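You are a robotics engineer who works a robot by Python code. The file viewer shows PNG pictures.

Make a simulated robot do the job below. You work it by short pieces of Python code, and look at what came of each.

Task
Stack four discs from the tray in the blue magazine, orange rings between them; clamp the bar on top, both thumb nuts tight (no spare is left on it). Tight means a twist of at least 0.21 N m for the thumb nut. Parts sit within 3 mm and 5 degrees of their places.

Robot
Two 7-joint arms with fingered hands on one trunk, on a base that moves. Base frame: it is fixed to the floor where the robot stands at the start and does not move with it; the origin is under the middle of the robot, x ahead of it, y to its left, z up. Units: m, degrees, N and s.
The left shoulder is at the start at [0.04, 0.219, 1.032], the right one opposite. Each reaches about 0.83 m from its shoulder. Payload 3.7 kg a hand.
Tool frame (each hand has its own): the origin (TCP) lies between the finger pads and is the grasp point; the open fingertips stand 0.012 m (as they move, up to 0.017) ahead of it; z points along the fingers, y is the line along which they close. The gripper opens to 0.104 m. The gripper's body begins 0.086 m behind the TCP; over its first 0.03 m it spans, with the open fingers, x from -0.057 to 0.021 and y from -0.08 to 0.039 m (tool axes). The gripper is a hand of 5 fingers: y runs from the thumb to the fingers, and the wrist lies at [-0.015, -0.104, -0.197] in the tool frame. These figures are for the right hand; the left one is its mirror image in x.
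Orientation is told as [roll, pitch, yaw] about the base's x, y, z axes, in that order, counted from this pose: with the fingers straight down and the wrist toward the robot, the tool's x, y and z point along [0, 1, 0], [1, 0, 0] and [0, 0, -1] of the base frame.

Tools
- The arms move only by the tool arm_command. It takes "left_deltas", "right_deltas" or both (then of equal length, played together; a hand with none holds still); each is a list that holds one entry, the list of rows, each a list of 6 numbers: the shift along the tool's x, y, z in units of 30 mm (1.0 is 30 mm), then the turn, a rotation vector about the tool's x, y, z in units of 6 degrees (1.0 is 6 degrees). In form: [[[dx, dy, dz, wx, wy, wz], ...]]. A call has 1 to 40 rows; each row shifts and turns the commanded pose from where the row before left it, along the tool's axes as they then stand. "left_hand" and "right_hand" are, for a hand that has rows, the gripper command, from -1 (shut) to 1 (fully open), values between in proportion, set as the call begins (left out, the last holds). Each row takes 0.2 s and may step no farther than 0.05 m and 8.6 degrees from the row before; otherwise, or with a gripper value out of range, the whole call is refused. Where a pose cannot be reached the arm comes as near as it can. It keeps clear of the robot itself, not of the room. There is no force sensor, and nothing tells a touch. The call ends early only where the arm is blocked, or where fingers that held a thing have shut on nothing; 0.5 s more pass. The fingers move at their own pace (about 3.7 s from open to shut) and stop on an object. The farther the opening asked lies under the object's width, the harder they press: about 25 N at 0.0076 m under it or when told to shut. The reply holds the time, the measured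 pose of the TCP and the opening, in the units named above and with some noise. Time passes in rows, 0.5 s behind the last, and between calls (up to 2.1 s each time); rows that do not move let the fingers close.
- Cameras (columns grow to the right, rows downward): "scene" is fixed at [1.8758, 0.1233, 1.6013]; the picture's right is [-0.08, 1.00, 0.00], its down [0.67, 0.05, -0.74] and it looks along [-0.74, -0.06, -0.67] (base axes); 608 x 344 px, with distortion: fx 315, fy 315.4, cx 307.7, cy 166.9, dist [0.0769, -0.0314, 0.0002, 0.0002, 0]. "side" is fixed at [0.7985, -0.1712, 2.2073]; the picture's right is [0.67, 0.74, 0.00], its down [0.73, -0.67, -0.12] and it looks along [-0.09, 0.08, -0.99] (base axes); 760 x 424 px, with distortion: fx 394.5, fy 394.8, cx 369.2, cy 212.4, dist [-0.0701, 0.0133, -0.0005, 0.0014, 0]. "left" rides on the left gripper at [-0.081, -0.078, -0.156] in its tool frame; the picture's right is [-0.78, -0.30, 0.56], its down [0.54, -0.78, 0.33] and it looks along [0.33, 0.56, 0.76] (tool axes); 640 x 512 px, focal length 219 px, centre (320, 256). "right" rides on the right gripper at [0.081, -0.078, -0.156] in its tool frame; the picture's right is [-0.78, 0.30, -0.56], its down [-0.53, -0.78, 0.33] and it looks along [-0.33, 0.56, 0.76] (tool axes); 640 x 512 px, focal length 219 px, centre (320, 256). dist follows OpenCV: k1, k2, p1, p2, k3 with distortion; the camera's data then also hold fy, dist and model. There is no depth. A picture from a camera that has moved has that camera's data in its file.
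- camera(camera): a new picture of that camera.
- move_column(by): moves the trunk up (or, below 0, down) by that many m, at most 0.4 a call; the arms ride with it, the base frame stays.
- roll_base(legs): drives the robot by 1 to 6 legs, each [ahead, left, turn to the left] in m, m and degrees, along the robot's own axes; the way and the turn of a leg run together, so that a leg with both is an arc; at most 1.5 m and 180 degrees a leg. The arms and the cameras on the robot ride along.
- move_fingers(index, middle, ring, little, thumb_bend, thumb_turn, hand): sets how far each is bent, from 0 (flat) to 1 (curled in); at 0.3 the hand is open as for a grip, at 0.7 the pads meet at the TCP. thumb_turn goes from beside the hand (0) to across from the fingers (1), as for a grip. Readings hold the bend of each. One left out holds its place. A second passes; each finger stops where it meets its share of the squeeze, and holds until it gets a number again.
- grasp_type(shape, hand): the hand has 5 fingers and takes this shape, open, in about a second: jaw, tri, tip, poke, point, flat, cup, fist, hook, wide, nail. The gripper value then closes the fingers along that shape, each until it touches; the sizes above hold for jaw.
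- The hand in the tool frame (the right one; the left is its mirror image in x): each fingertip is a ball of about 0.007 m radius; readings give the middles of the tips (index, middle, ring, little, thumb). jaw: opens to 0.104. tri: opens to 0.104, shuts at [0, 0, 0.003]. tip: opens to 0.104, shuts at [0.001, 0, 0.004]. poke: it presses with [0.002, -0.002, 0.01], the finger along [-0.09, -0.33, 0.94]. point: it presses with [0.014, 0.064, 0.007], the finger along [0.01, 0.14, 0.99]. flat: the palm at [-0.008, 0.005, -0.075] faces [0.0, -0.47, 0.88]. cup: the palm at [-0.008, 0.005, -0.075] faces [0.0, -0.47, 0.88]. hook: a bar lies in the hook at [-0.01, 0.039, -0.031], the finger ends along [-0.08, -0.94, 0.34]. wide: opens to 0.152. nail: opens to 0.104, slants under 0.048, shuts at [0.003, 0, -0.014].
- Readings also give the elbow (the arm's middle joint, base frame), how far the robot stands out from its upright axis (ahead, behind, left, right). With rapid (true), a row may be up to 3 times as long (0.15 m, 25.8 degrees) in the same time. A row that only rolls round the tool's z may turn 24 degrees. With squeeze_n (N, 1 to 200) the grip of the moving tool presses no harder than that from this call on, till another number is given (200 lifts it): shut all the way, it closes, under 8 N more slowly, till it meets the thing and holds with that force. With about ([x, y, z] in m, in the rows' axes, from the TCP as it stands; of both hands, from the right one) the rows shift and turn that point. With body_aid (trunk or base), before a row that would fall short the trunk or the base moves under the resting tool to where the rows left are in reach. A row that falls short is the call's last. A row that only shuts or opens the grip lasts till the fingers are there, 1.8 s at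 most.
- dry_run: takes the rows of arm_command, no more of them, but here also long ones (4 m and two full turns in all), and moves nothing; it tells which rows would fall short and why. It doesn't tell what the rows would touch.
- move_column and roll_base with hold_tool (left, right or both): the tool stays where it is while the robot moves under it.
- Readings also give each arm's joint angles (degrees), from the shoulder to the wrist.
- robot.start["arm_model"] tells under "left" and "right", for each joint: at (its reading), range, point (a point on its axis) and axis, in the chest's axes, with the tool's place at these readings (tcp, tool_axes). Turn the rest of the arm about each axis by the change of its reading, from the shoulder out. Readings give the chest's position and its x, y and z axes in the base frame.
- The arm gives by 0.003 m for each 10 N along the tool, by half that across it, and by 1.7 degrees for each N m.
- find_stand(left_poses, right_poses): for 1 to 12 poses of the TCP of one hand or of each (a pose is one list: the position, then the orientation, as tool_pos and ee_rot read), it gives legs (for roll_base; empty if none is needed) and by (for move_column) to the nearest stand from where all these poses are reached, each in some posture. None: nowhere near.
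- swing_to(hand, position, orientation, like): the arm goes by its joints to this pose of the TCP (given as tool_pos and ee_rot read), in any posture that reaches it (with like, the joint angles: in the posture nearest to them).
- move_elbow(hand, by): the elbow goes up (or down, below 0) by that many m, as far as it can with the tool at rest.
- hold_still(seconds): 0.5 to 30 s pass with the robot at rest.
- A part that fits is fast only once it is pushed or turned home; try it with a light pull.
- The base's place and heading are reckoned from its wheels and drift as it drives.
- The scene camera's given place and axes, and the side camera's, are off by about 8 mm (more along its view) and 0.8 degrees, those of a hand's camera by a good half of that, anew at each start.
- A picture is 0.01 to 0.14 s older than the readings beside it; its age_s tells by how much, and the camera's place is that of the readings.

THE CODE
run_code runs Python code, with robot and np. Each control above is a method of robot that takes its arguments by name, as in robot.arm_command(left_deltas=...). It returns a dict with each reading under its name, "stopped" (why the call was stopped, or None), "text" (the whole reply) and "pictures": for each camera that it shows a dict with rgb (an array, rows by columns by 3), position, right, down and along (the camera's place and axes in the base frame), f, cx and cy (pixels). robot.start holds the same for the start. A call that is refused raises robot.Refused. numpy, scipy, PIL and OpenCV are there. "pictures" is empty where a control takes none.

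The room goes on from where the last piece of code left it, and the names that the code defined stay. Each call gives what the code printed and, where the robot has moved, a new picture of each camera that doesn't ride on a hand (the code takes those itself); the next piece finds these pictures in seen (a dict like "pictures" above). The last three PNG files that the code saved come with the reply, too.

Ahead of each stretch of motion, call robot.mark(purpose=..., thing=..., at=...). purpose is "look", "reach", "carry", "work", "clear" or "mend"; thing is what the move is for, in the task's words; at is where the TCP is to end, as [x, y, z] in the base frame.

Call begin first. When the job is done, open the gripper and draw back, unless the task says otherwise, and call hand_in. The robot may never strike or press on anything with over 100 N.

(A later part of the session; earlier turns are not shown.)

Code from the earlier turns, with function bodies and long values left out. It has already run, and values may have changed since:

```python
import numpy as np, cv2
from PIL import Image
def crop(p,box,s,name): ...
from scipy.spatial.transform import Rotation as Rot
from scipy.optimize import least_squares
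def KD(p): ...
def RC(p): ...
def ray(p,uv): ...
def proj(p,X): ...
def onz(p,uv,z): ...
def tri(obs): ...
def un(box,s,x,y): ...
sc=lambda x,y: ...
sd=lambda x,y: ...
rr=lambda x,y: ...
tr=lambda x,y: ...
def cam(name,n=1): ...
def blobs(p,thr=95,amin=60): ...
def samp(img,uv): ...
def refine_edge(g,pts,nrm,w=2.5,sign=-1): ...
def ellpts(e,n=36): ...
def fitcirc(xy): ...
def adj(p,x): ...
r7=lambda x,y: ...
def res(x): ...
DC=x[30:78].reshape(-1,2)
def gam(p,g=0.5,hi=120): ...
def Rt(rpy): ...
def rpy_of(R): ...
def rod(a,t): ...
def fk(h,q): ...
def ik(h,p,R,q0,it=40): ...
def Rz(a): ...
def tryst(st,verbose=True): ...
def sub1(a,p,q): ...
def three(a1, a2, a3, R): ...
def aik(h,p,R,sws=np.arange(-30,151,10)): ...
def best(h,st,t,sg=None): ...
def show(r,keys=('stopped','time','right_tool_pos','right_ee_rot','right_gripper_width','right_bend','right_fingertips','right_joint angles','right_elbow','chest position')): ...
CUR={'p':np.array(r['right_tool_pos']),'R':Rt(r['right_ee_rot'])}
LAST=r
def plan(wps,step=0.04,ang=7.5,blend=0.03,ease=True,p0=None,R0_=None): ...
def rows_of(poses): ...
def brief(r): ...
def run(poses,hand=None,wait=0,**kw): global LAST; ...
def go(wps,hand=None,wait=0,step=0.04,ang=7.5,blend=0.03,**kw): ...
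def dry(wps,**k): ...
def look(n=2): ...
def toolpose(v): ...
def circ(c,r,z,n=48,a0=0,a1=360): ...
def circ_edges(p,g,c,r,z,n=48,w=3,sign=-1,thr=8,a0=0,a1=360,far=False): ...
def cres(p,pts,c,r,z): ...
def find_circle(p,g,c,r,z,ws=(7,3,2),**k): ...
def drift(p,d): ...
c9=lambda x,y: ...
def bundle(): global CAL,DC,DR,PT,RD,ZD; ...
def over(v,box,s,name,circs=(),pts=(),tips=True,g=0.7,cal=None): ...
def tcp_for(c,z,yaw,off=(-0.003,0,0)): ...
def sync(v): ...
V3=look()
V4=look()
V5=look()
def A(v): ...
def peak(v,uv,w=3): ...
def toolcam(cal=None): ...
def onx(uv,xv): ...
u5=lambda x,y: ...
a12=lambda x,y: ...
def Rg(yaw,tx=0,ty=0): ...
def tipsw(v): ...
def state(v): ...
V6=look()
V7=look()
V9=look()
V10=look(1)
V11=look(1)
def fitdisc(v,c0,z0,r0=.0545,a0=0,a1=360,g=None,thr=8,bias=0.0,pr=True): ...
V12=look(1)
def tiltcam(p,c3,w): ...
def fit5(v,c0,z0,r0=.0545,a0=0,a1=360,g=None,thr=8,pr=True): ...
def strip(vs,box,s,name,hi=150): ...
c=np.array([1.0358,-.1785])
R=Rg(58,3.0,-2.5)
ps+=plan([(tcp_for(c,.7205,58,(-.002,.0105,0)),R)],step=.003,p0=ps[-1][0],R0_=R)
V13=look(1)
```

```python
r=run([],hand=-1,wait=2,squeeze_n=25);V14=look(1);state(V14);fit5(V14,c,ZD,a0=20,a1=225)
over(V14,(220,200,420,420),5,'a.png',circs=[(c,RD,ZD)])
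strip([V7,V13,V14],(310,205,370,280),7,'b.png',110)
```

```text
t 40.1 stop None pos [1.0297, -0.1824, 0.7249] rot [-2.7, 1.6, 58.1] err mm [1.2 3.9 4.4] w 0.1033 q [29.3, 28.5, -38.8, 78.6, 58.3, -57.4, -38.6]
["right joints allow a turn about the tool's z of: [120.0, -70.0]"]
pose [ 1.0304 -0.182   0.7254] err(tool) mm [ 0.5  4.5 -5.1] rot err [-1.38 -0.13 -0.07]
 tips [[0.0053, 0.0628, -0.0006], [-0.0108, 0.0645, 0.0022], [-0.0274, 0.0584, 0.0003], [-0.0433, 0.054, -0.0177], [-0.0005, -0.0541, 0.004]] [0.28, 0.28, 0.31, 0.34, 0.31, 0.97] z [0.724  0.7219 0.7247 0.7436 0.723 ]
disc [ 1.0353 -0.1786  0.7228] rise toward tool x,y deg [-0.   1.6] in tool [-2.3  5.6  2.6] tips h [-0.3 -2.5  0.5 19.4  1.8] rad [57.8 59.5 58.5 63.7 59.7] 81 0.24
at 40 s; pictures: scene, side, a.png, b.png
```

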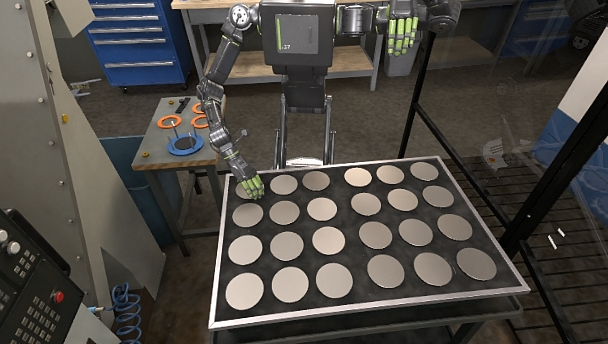

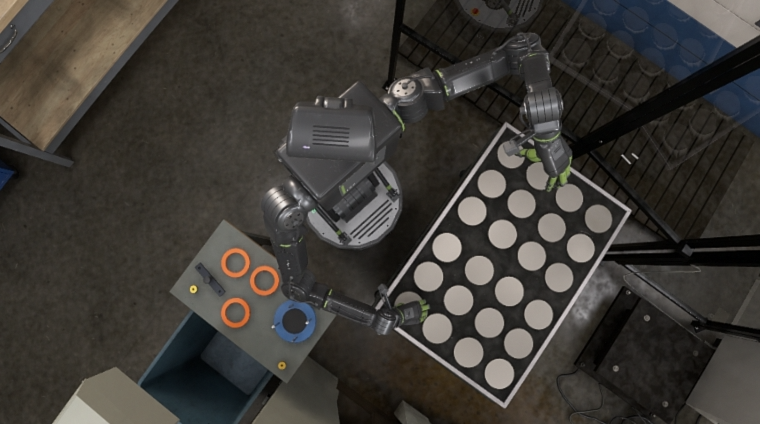

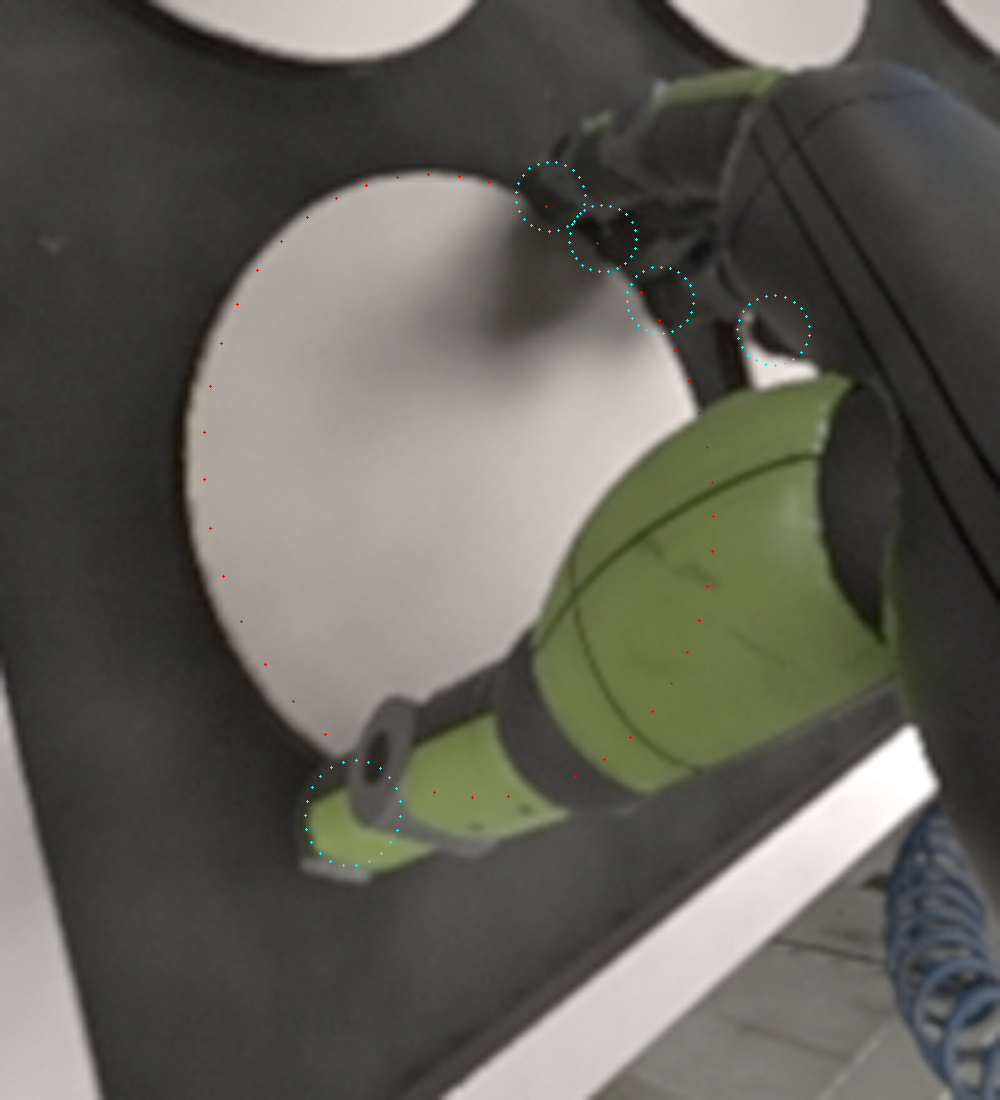

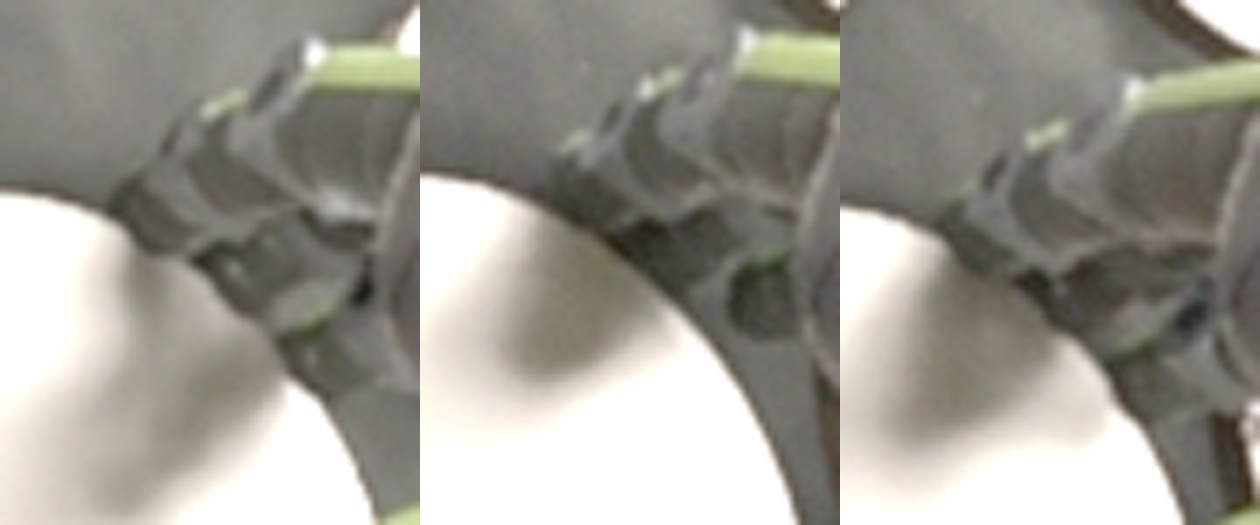

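```python
R=Rg(58,0.3,-3.5);p=np.array([1.0296,-.1833,.7232])
r=go([(p,R)],hand=-1,squeeze_n=5,step=.001,wait=2);V15=look(1);state(V15);fit5(V15,c,ZD,a0=20,a1=225)
r=run([],hand=-1,wait=2,squeeze_n=20);V16=look(1);state(V16);fit5(V16,c,ZD,a0=20,a1=225)
strip([V14,V15,V16],(270,320,330,400),7,'a.png');strip([V14,V15,V16],(310,205,370,280),7,'b.png',110)
```

```text
t 42.0 stop None pos [1.0319, -0.1802, 0.7237] rot [-3.5, 0.2, 57.8] err mm [2.3 3.1 0.5] w 0.1043 q [28.0, 29.0, -38.3, 79.9, 57.9, -55.6, -38.8]
["right joints allow a turn about the tool's z of: [110.0, -80.0]"]
pose [ 1.0316 -0.1809  0.7252] err(tool) mm [-0.5  3.1 -2. ] rot err [-0.01 -0.16  0.18]
 tips [[0.0062, 0.064, -0.0004], [-0.0114, 0.0627, 0.0025], [-0.0293, 0.0582, -0.0002], [-0.0433, 0.054, -0.0177], [-0.0002, -0.057, 0.0026]] [0.29, 0.28, 0.31, 0.34, 0.32, 0.98] z [0.7249 0.7231 0.727  0.7454 0.7229]
disc [ 1.0365 -0.1787  0.7232] rise toward tool x,y deg [-0.1  1.6] in tool [-2.9  4.5  2.2] tips h [ 0.1 -1.7  2.3 20.7  1.4] rad [60.3 58.8 59.9 63.7 61.5] 84 0.23
t 42.8 stop None pos [1.0308, -0.1821, 0.7254] rot [-3.6, 0.3, 57.8] err mm [1.2 1.2 2.2] w 0.1022 q [28.2, 28.9, -38.3, 79.6, 58.1, -55.7, -39.0]
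["right joints allow a turn about the tool's z of: [110.0, -80.0]"]
pose [ 1.0313 -0.1819  0.7261] err(tool) mm [-0.9  2.1 -2.8] rot err [ 0.01 -0.02  0.11]
 tips [[0.0072, 0.063, 0.0001], [-0.0111, 0.063, 0.0037], [-0.0293, 0.0582, -0.0002], [-0.0433, 0.054, -0.0177], [0.0002, -0.0547, 0.0037]] [0.28, 0.28, 0.32, 0.34, 0.32, 0.97] z [0.7252 0.7227 0.7277 0.7461 0.7226]
disc [ 1.0377 -0.1779  0.7207] rise toward tool x,y deg [0.1 2.7] in tool [-3.   6.8  5.5] tips h [ 1.8 -0.6  4.7 23.2  4.8] rad [57.3 56.8 57.8 62.1 61.4] 82 0.29
at 43 s; pictures: scene, side, a.png, b.png
```

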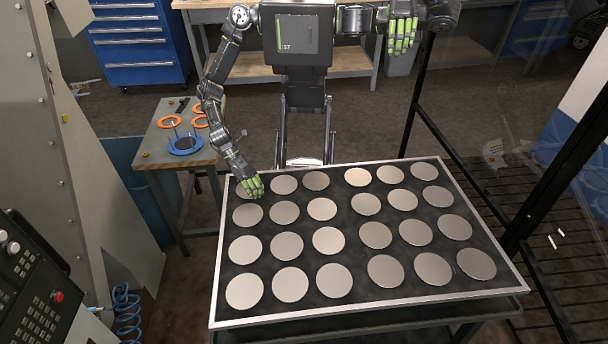

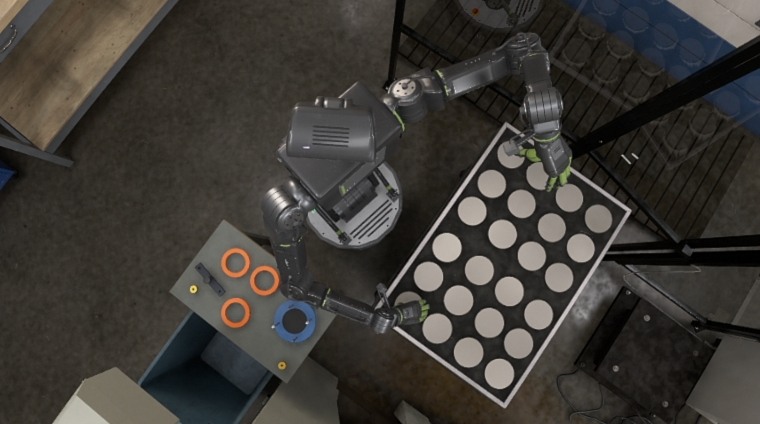

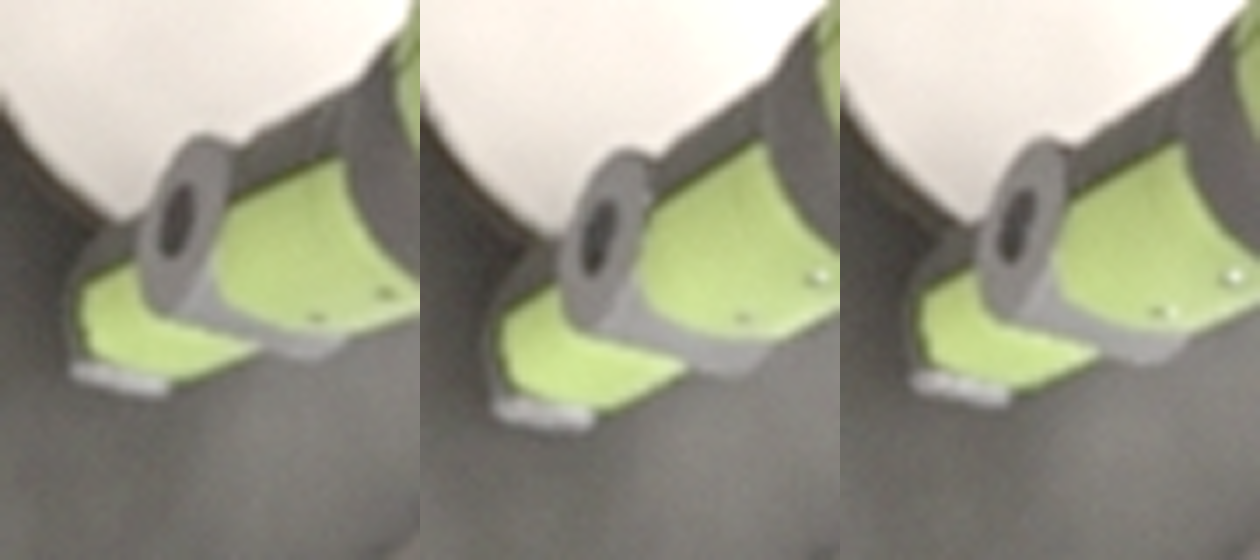

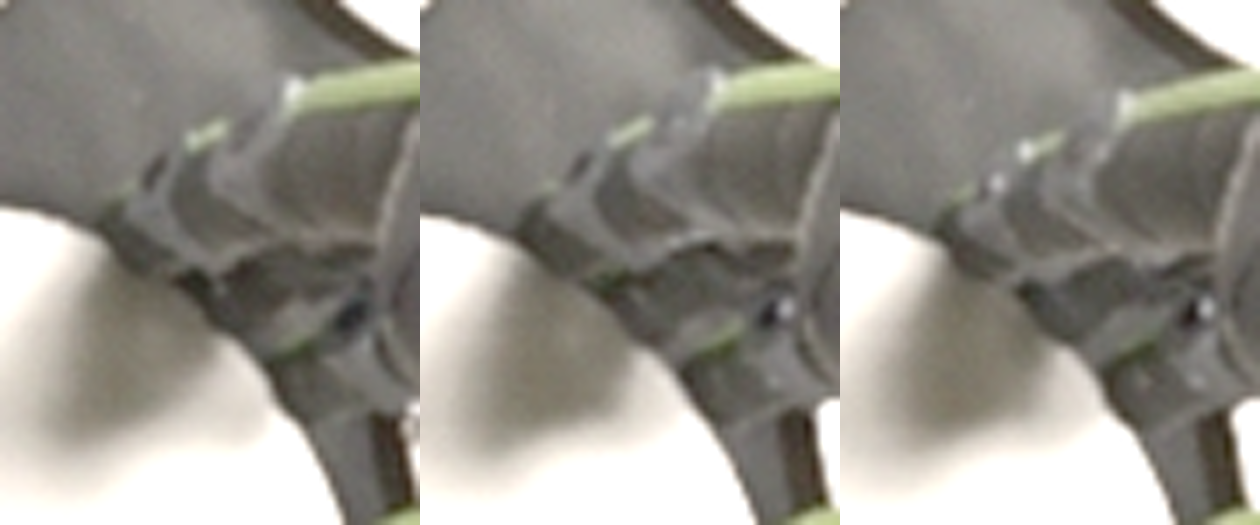

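```python
R=Rg(58,1.2,-2.0);p=np.array([1.0296,-.1833,.7175])
r=go([(p,R)],hand=-1,squeeze_n=3,step=.002,wait=1);V17=look(1);state(V17);fit5(V17,c,ZD,a0=20,a1=225)
r=run([],hand=-1,wait=3,squeeze_n=20);V18=look(1);state(V18);fit5(V18,c,ZD,a0=20,a1=225)
strip([V16,V17,V18],(270,320,330,400),7,'a.png');strip([V16,V17,V18],(310,205,370,280),7,'b.png',110)
```

```text
t 44.3 stop None pos [1.0315, -0.1796, 0.7235] rot [-2.4, 0.1, 57.9] err mm [1.9 3.7 6. ] w 0.1053 q [28.7, 28.4, -38.1, 78.0, 59.5, -56.0, -40.1]
["right joints allow a turn about the tool's z of: [110.0, -70.0]"]
pose [ 1.0323 -0.181   0.7235] err(tool) mm [-1.4  3.4 -5.9] rot err [-1.1  -0.51  0.14]
 tips [[0.0072, 0.063, 0.0001], [-0.0116, 0.0612, 0.002], [-0.0293, 0.0582, -0.0002], [-0.0433, 0.054, -0.0177], [0.0007, -0.0579, 0.0016]] [0.28, 0.28, 0.32, 0.34, 0.32, 0.97] z [0.7229 0.7219 0.7249 0.743  0.7219]
disc [ 1.0362 -0.1788  0.7225] rise toward tool x,y deg [0.1 1.7] in tool [-2.1  3.9  1.1] tips h [-1.3 -2.2  0.8 19.1  1.3] rad [59.8 58.  60.7 64.8 61.9] 83 0.22
t 45.0 stop None pos [1.0311, -0.1823, 0.7237] rot [-2.4, 0.4, 57.9] err mm [1.5 1.  6.2] w 0.1039 q [28.8, 28.4, -38.2, 78.0, 59.4, -56.3, -39.8]
["right joints allow a turn about the tool's z of: [110.0, -70.0]"]
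pose [ 1.0311 -0.1824  0.7241] err(tool) mm [-1.1  1.5 -6.5] rot err [-0.77 -0.4   0.01]
 tips [[0.0072, 0.063, 0.0001], [-0.0109, 0.0621, 0.0022], [-0.0293, 0.0582, -0.0002], [-0.0433, 0.054, -0.0177], [-0.0002, -0.0555, 0.0032]] [0.28, 0.28, 0.31, 0.34, 0.32, 0.97] z [0.7232 0.7218 0.725  0.7431 0.7213]
disc [ 1.0358 -0.1796  0.7224] rise toward tool x,y deg [0.  1.8] in tool [-2.4  4.9  1.7] tips h [-1.1 -2.3  1.  19.2  0.7] rad [58.9 57.8 59.7 63.9 60.5] 83 0.3
at 45 s; pictures: scene, side, a.png, b.png
```

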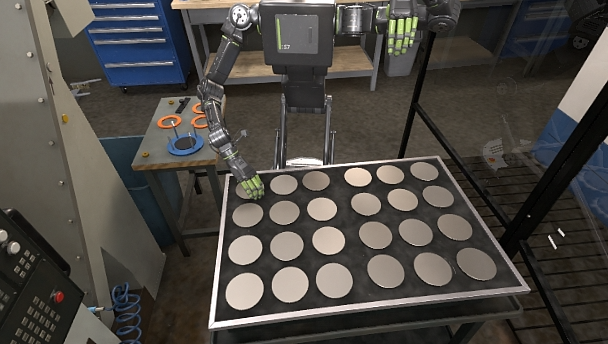

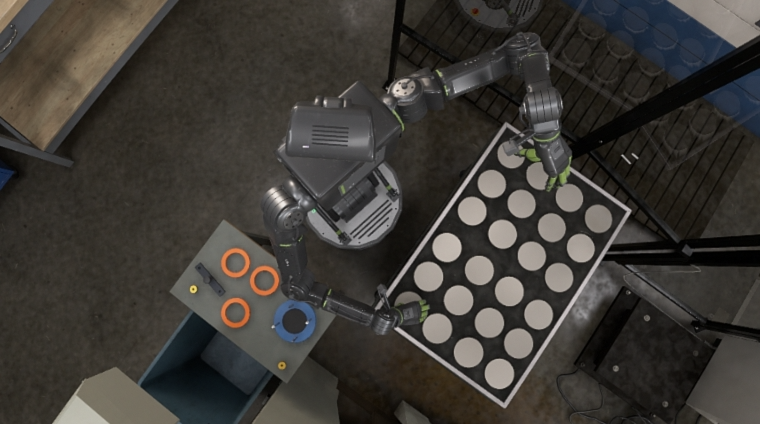

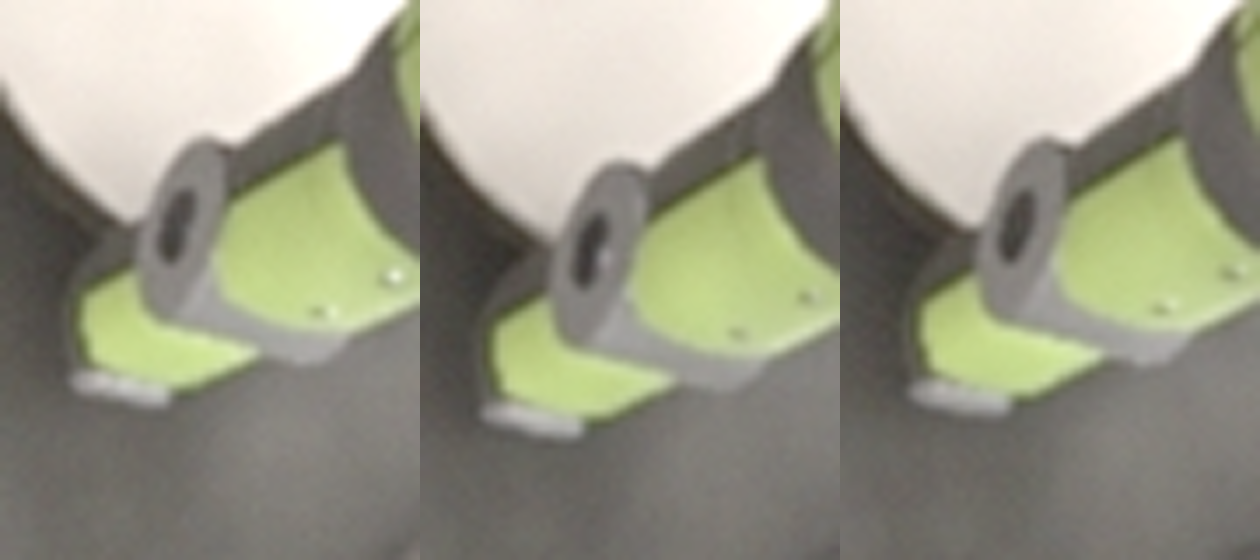

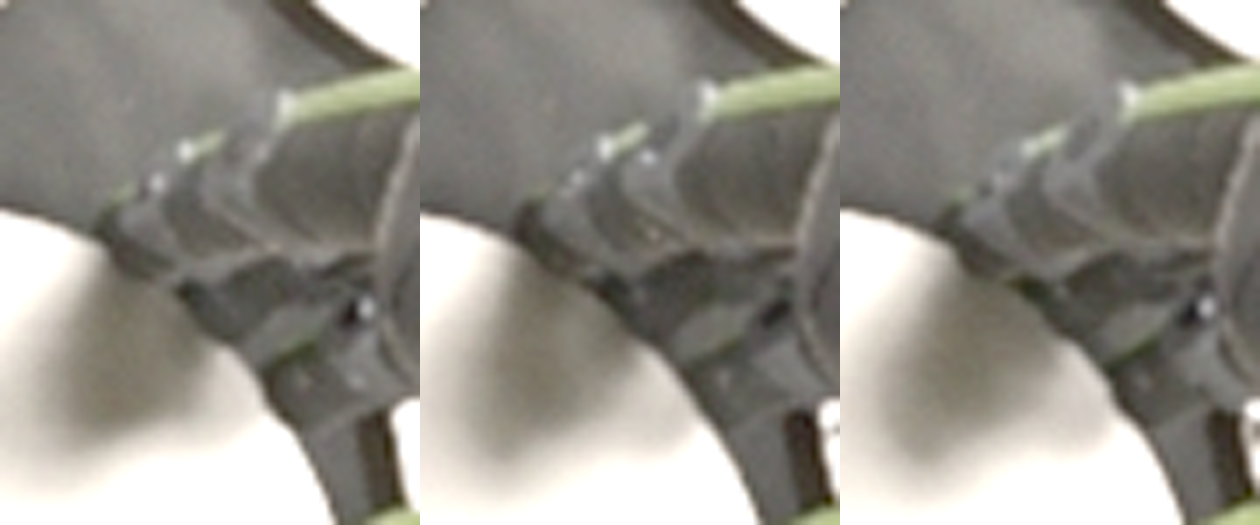

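```python
robot.mark(purpose='carry',thing='first disc',at=[0.7915,-0.521,0.75])
R=Rg(58,0.4,-2.4);p=np.array([1.0298,-.1835,.7235])
r=go([(p,R),(p+[0,0,.005],R)],step=.002,blend=0);V19=look(1);state(V19);fit5(V19,c,ZD+.003,a0=20,a1=225)
strip([V17,V18,V19],(250,300,330,400),6,'a.png');strip([V17,V18,V19],(310,205,370,280),7,'b.png',110)
over(V19,(220,200,420,420),5,'c.png',circs=[(c,RD,ZD)])
```

```text
t 46.8 stop None pos [1.03, -0.1841, 0.7253] rot [-2.1, 0.9, 57.9] err mm [ 0.2 -0.6 -3.2] w 0.1024 q [28.6, 29.1, -38.2, 79.4, 59.1, -57.1, -38.8]
["right joints allow a turn about the tool's z of: [110.0, -80.0]"]
pose [ 1.0297 -0.1837  0.7257] err(tool) mm [ 0.1 -0.2  2.8] rot err [0.52 0.28 0.02]
 tips [[0.0072, 0.063, 0.0001], [-0.0127, 0.0631, 0.0022], [-0.0283, 0.0587, 0.0007], [-0.0433, 0.054, -0.0177], [0.0006, -0.0537, 0.0024]] [0.28, 0.28, 0.31, 0.34, 0.32, 0.97] z [0.7243 0.7229 0.7251 0.7441 0.7241]
disc [ 1.0345 -0.1804  0.7219] rise toward tool x,y deg [0.4 2.1] in tool [-2.2  5.4  3.8] tips h [ 0.2 -1.1  1.3 20.6  4.4] rad [58.4 58.6 59.4 63.9 59.1] 81 0.28
at 47 s; pictures: scene, side, a.png, b.png, c.png
```

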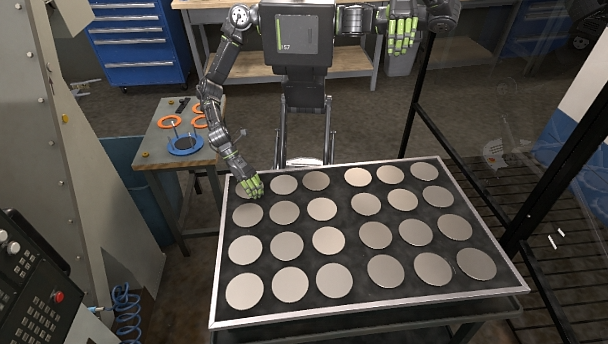

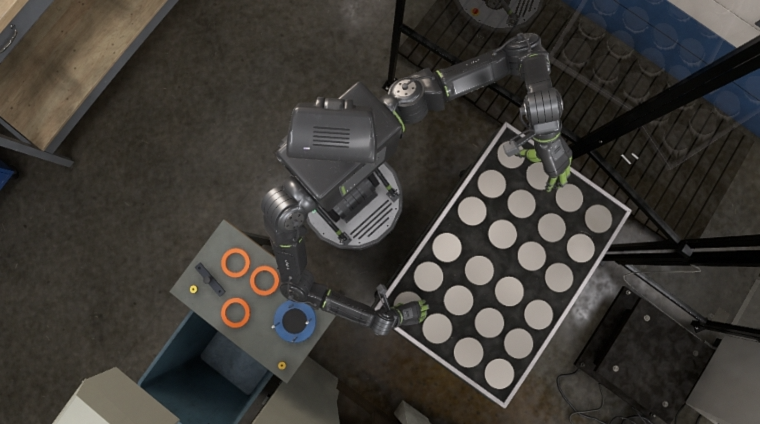

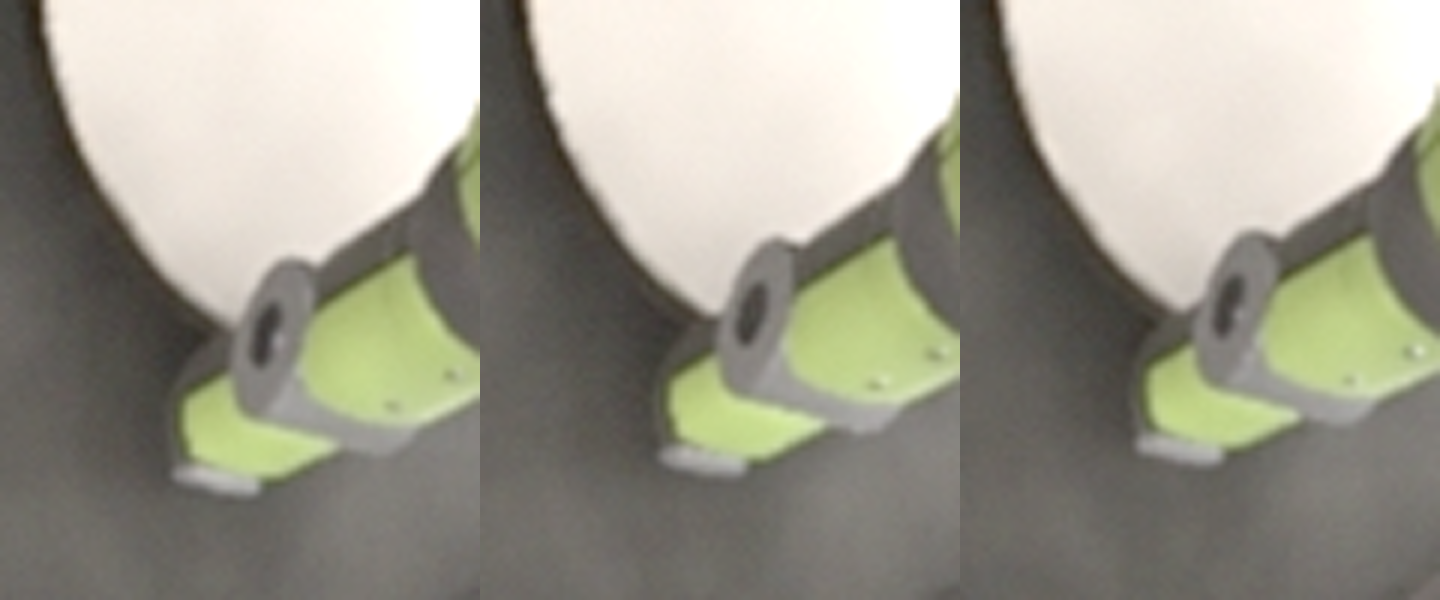

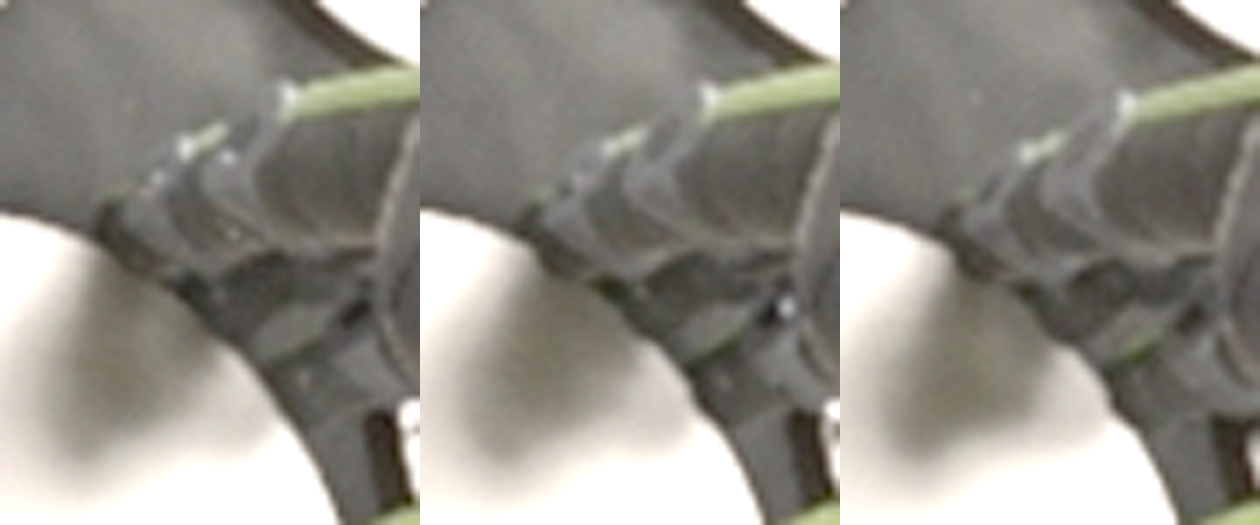

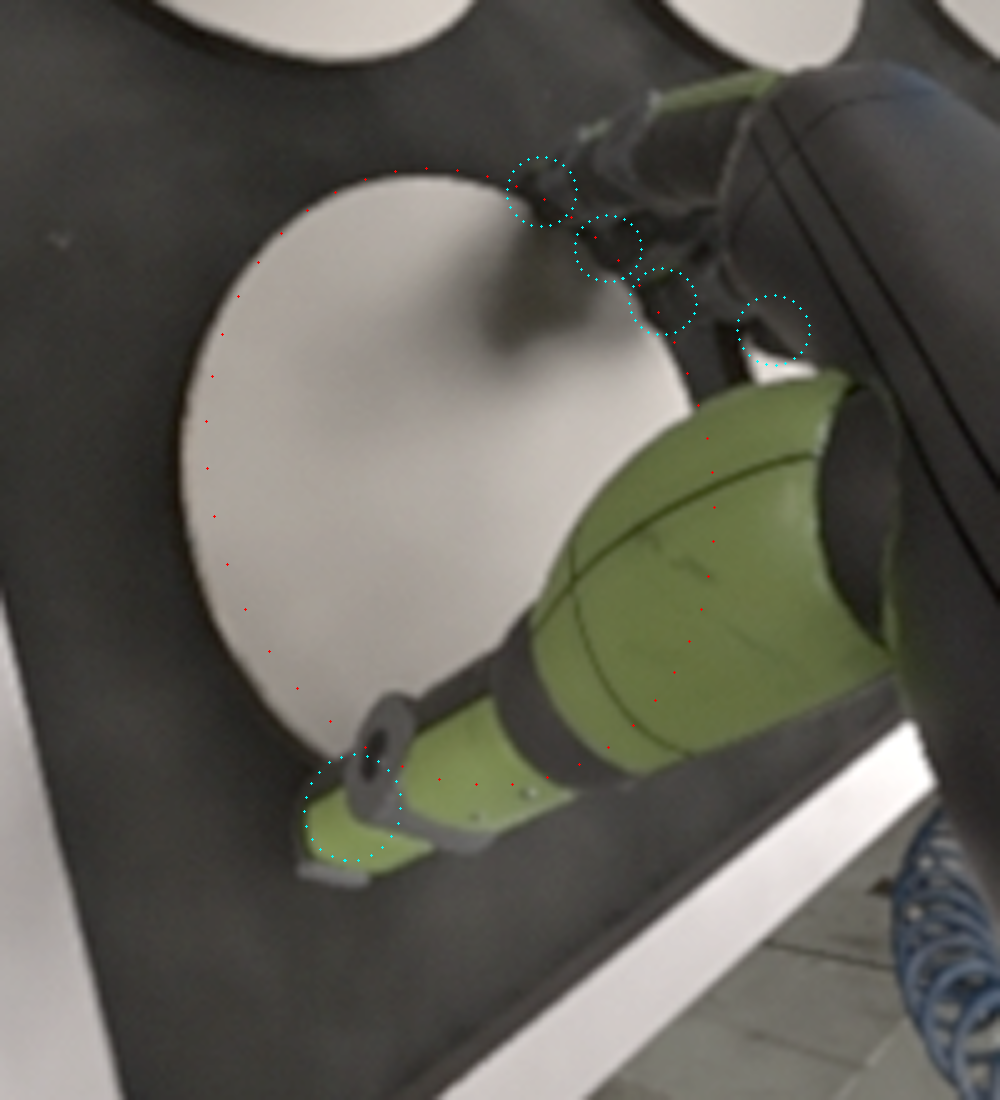

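```python
r=go([(CUR['p']+[0,0,.006],CUR['R'])],step=.002,blend=0);V20=look(1);state(V20);fit5(V20,c,ZD+.005,a0=20,a1=225)
strip([V18,V19,V20],(250,300,330,400),6,'a.png');strip([V18,V19,V20],(310,205,370,280),7,'b.png',110)
over(V20,(220,200,420,420),5,'c.png',circs=[(c,RD,ZD)])
```

```text
t 47.9 stop stopped in row 4 (right hand): the held thing left the tool; the commanded pose is now the measured one pos [1.0318, -0.1828, 0.7379] rot [-2.4, 0.3, 57.9] err mm [2.  0.7 3.4] w 0.0544 q [29.2, 29.4, -37.9, 80.7, 59.1, -57.9, -37.9]
["right joints allow a turn about the tool's z of: [120.0, -80.0]", 'stopped in row 4 (right hand): the held thing left the tool; the commanded pose is now the measured one']
Traceback (most recent call last):
  File "code35", line 2, in <module>
    r=go([(CUR['p']+[0,0,.006],CUR['R'])],step=.002,blend=0);V20=look(1);state(V20);fit5(V20,c,ZD+.005,a0=20,a1=225)
  File "code13", line 45, in go
    def go(wps,hand=None,wait=0,step=0.04,ang=7.5,blend=0.03,**kw): return run(plan(wps,step,ang,blend),hand,wait,**kw)
                                                                           ~~~^^^^^^^^^^^^^^^^^^^^^^^^^^^^^^^^^^^^^^^^^
  File "code13", line 43, in run
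    if r['stopped']: raise RuntimeError(r['stopped'])
                     ^^^^^^^^^^^^^^^^^^^^^^^^^^^^^^^^
RuntimeError: stopped in row 4 (right hand): the held thing left the tool; the commanded pose is now the measured one
at 48 s; pictures: scene, side
```

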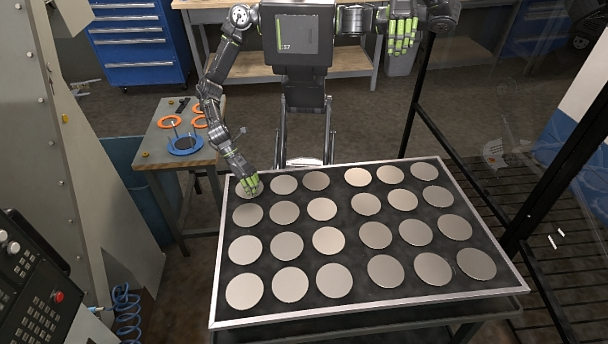

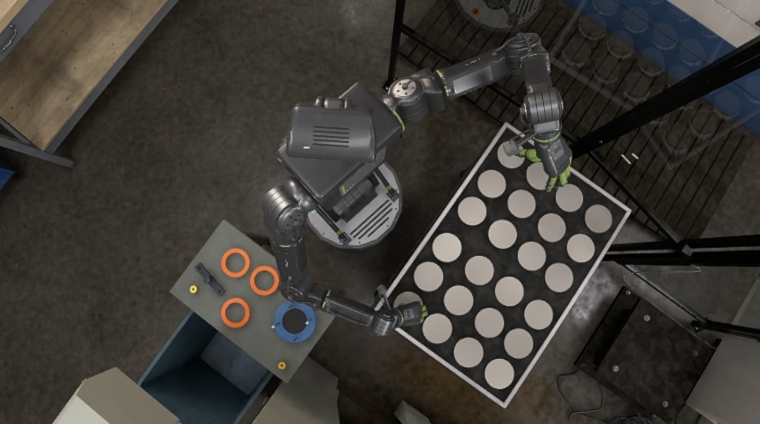

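```python
show(LAST)
V20=look(1);state(V20)
over(V20,(200,160,440,420),4,'a.png',circs=[(c,RD,ZD),(DC[10],RD,ZD),(DC[3],RD,ZD),(DC[7],RD,ZD)],tips=False)
V21=look(1);state(V21);CUR['p'],CUR['R']=toolpose(V21)
fitdisc(V21,c,ZD,a0=60,a1=225)
```

```text
stopped stopped in row 4 (right hand): the held thing left the tool; the commanded pose is now the measured one
time 47.9
right_tool_pos [1.0318, -0.1828, 0.7379]
right_ee_rot [-2.4, 0.3, 57.9]
right_gripper_width 0.0544
right_bend [0.4, 0.43, 0.35, 0.4, 0.45, 1.0]
right_fingertips [[0.0063, 0.0422, 0.0069], [-0.0119, 0.0432, 0.0041], [-0.0265, 0.0521, 0.0008], [-0.0432, 0.0489, -0.0143], [0.0012, -0.0194, 0.0047]]
right_joint angles [29.2, 29.4, -37.9, 80.7, 59.1, -57.9, -37.9]
right_elbow [0.7138, -0.3949, 0.9518]
chest position [0.5261, -0.0267, 1.1908]
pose [ 1.033  -0.1816  0.737 ] err(tool) mm [-1.8  3.3 -2.4] rot err [0.01 0.05 0.03]
 tips [[0.0063, 0.0422, 0.0069], [-0.0119, 0.0432, 0.0041], [-0.0265, 0.0521, 0.0008], [-0.0432, 0.0489, -0.0143], [0.0012, -0.0194, 0.0047]] [0.4, 0.43, 0.35, 0.4, 0.45, 1.0] z [0.7295 0.7331 0.7369 0.7527 0.7324]
pose [ 1.033  -0.1816  0.737 ] err(tool) mm [-1.8  3.3 -2.4] rot err [0.01 0.05 0.03]
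 tips [[0.0063, 0.0422, 0.0069], [-0.0119, 0.0432, 0.0041], [-0.0265, 0.0521, 0.0008], [-0.0432, 0.0489, -0.0143], [0.0012, -0.0194, 0.0047]] [0.4, 0.43, 0.35, 0.4, 0.45, 1.0] z [0.7295 0.7331 0.7369 0.7527 0.7324]
circle [ 1.0333 -0.1818  0.7258] n 67 rms 0.23
at 49 s; pictures: a.png
```

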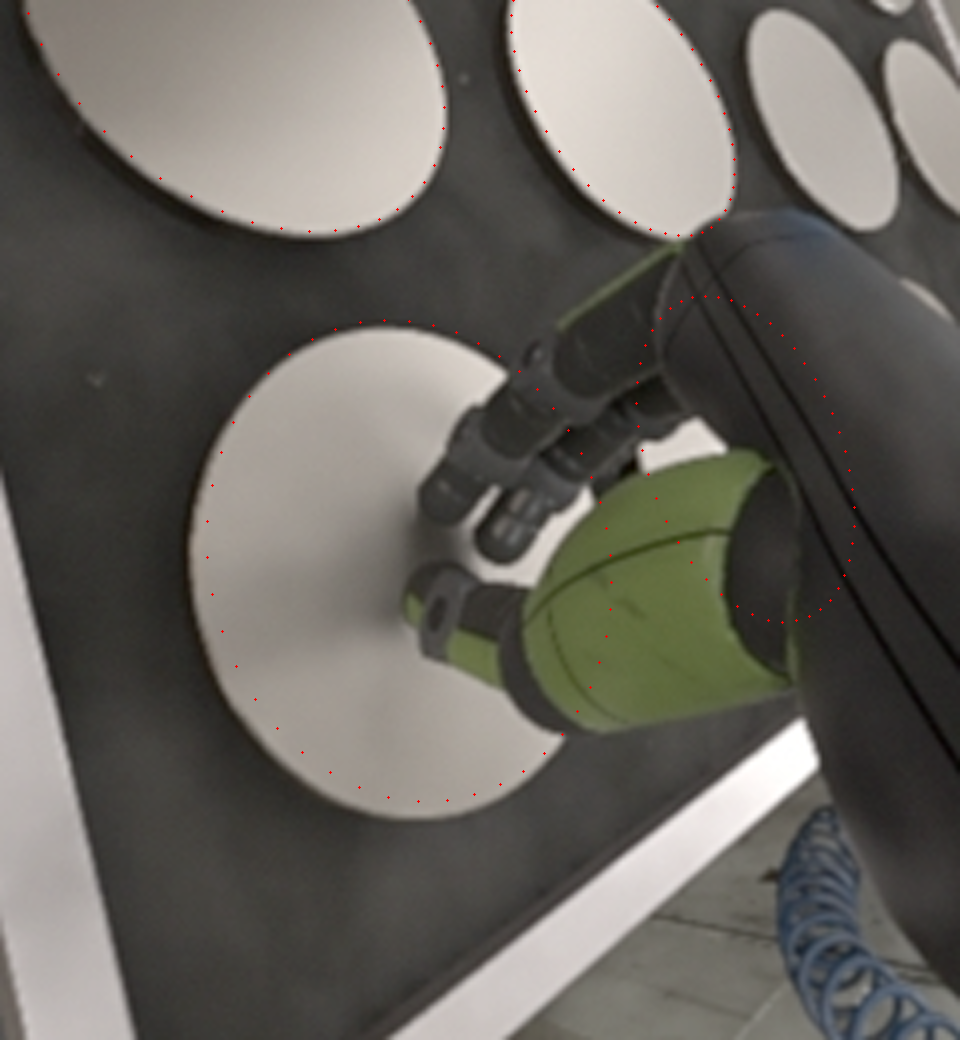

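```python
c=np.array([1.0345,-.1811]);R=Rg(58,4.2,-7.5)
robot.mark(purpose='mend',thing='first disc',at=list(tcp_for(c,.721,58,(-.0015,.0125,0))))
ps=plan([(tcp_for(c,.738,58,(-.0015,.0105,0)),R)],ang=.35)
r=run(ps,hand=0.81)
r=go([(tcp_for(c,.721,58,(-.0015,.0125,0)),R)],step=.006)
V22=look(1);state(V22);fit5(V22,c,ZD,a0=20,a1=225)
over(V22,(220,200,420,420),5,'a.png',circs=[(c,RD,ZD)])
```

```text
t 53.6 stop None pos [1.0262, -0.1903, 0.7376] rot [-7.2, 4.0, 57.8] err mm [-1.5 -1.1 -0.4] w 0.1403 q [28.4, 30.6, -39.8, 85.3, 51.3, -58.8, -33.0]
["right joints allow a turn about the tool's z of: [110.0, -110.0]"]
t 54.7 stop None pos [1.0253, -0.1917, 0.719] rot [-7.2, 4.0, 57.8] err mm [-1.3 -0.8 -2. ] w 0.1403 q [27.6, 29.9, -40.2, 82.6, 51.5, -56.5, -34.9]
["right joints allow a turn about the tool's z of: [110.0, -100.0]"]
pose [ 1.0255 -0.191   0.7202] err(tool) mm [ 0.9 -0.6  0.7] rot err [-0.21  0.29 -0.01]
 tips [[0.0055, 0.0748, -0.0083], [-0.0104, 0.0752, -0.0073], [-0.0263, 0.0759, -0.0117], [-0.0435, 0.0718, -0.0311], [0.0001, -0.0763, -0.0084]] [0.2, 0.21, 0.18, 0.08, 0.0, 1.0] z [0.7226 0.7235 0.7298 0.7515 0.7338]
disc [ 1.035  -0.1802  0.7216] rise toward tool x,y deg [-0.3  2. ] in tool [-2.5 14.  -2. ] tips h [-1.1 -0.2  6.  27.7 15.3] rad [61.6 61.9 66.7 71.4 89.3] 85 0.25
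at 55 s; pictures: scene, side, a.png
```

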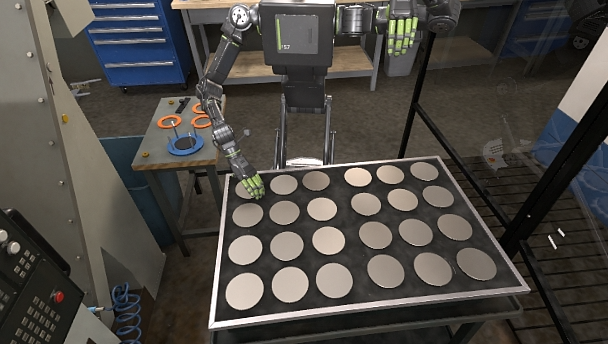

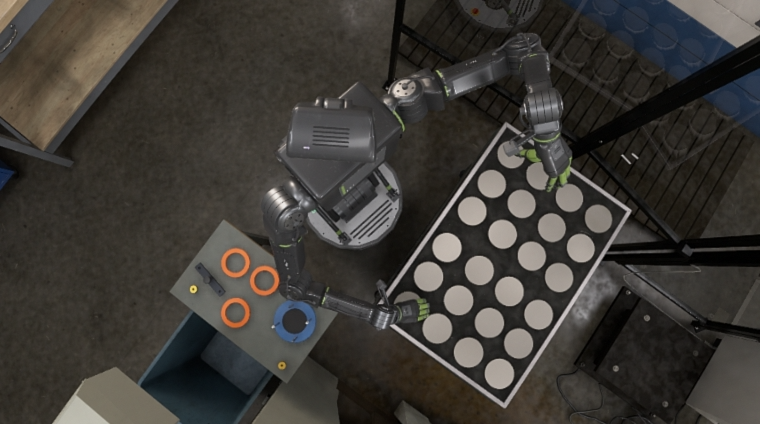

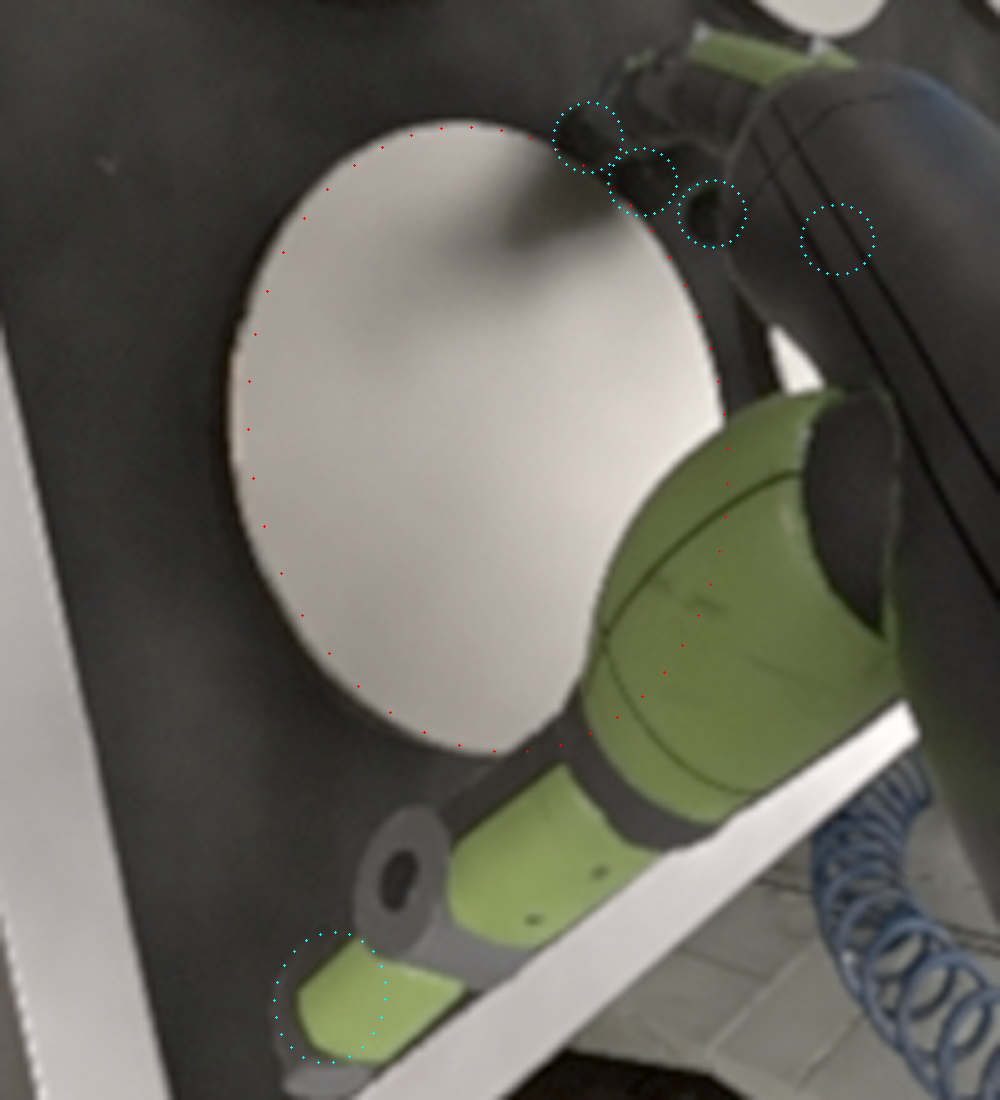

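```python
r=run([],hand=-1,wait=1,squeeze_n=8);V23=look(1);state(V23);fit5(V23,c,ZD,a0=20,a1=225)
over(V23,(220,200,420,420),5,'a.png',circs=[(c,RD,ZD)])
```

```text
t 58.8 stop None pos [1.0256, -0.19, 0.7216] rot [-7.6, 3.7, 57.9] err mm [-1.   0.9  0.6] w 0.1211 q [27.5, 30.0, -40.1, 83.1, 51.2, -56.2, -34.9]
["right joints allow a turn about the tool's z of: [110.0, -100.0]"]
pose [ 1.0266 -0.1905  0.7226] err(tool) mm [ 0.   0.2 -1.7] rot err [-0.43 -0.14 -0.06]
 tips [[0.0056, 0.0725, -0.006], [-0.011, 0.0726, -0.0029], [-0.0282, 0.0676, -0.0037], [-0.0427, 0.0634, -0.024], [-0.0008, -0.047, 0.0032]] [0.23, 0.23, 0.25, 0.21, 0.35, 0.98] z [0.7231 0.7222 0.7256 0.7479 0.7227]
disc [ 1.0351 -0.1805  0.7232] rise toward tool x,y deg [-0.1  1.5] in tool [-2.1 12.9 -1.1] tips h [-1.7 -2.6  1.  23.3  1. ] rad [60.3 60.4 60.7 64.7 60. ] 84 0.24
at 59 s; pictures: scene, side, a.png
```

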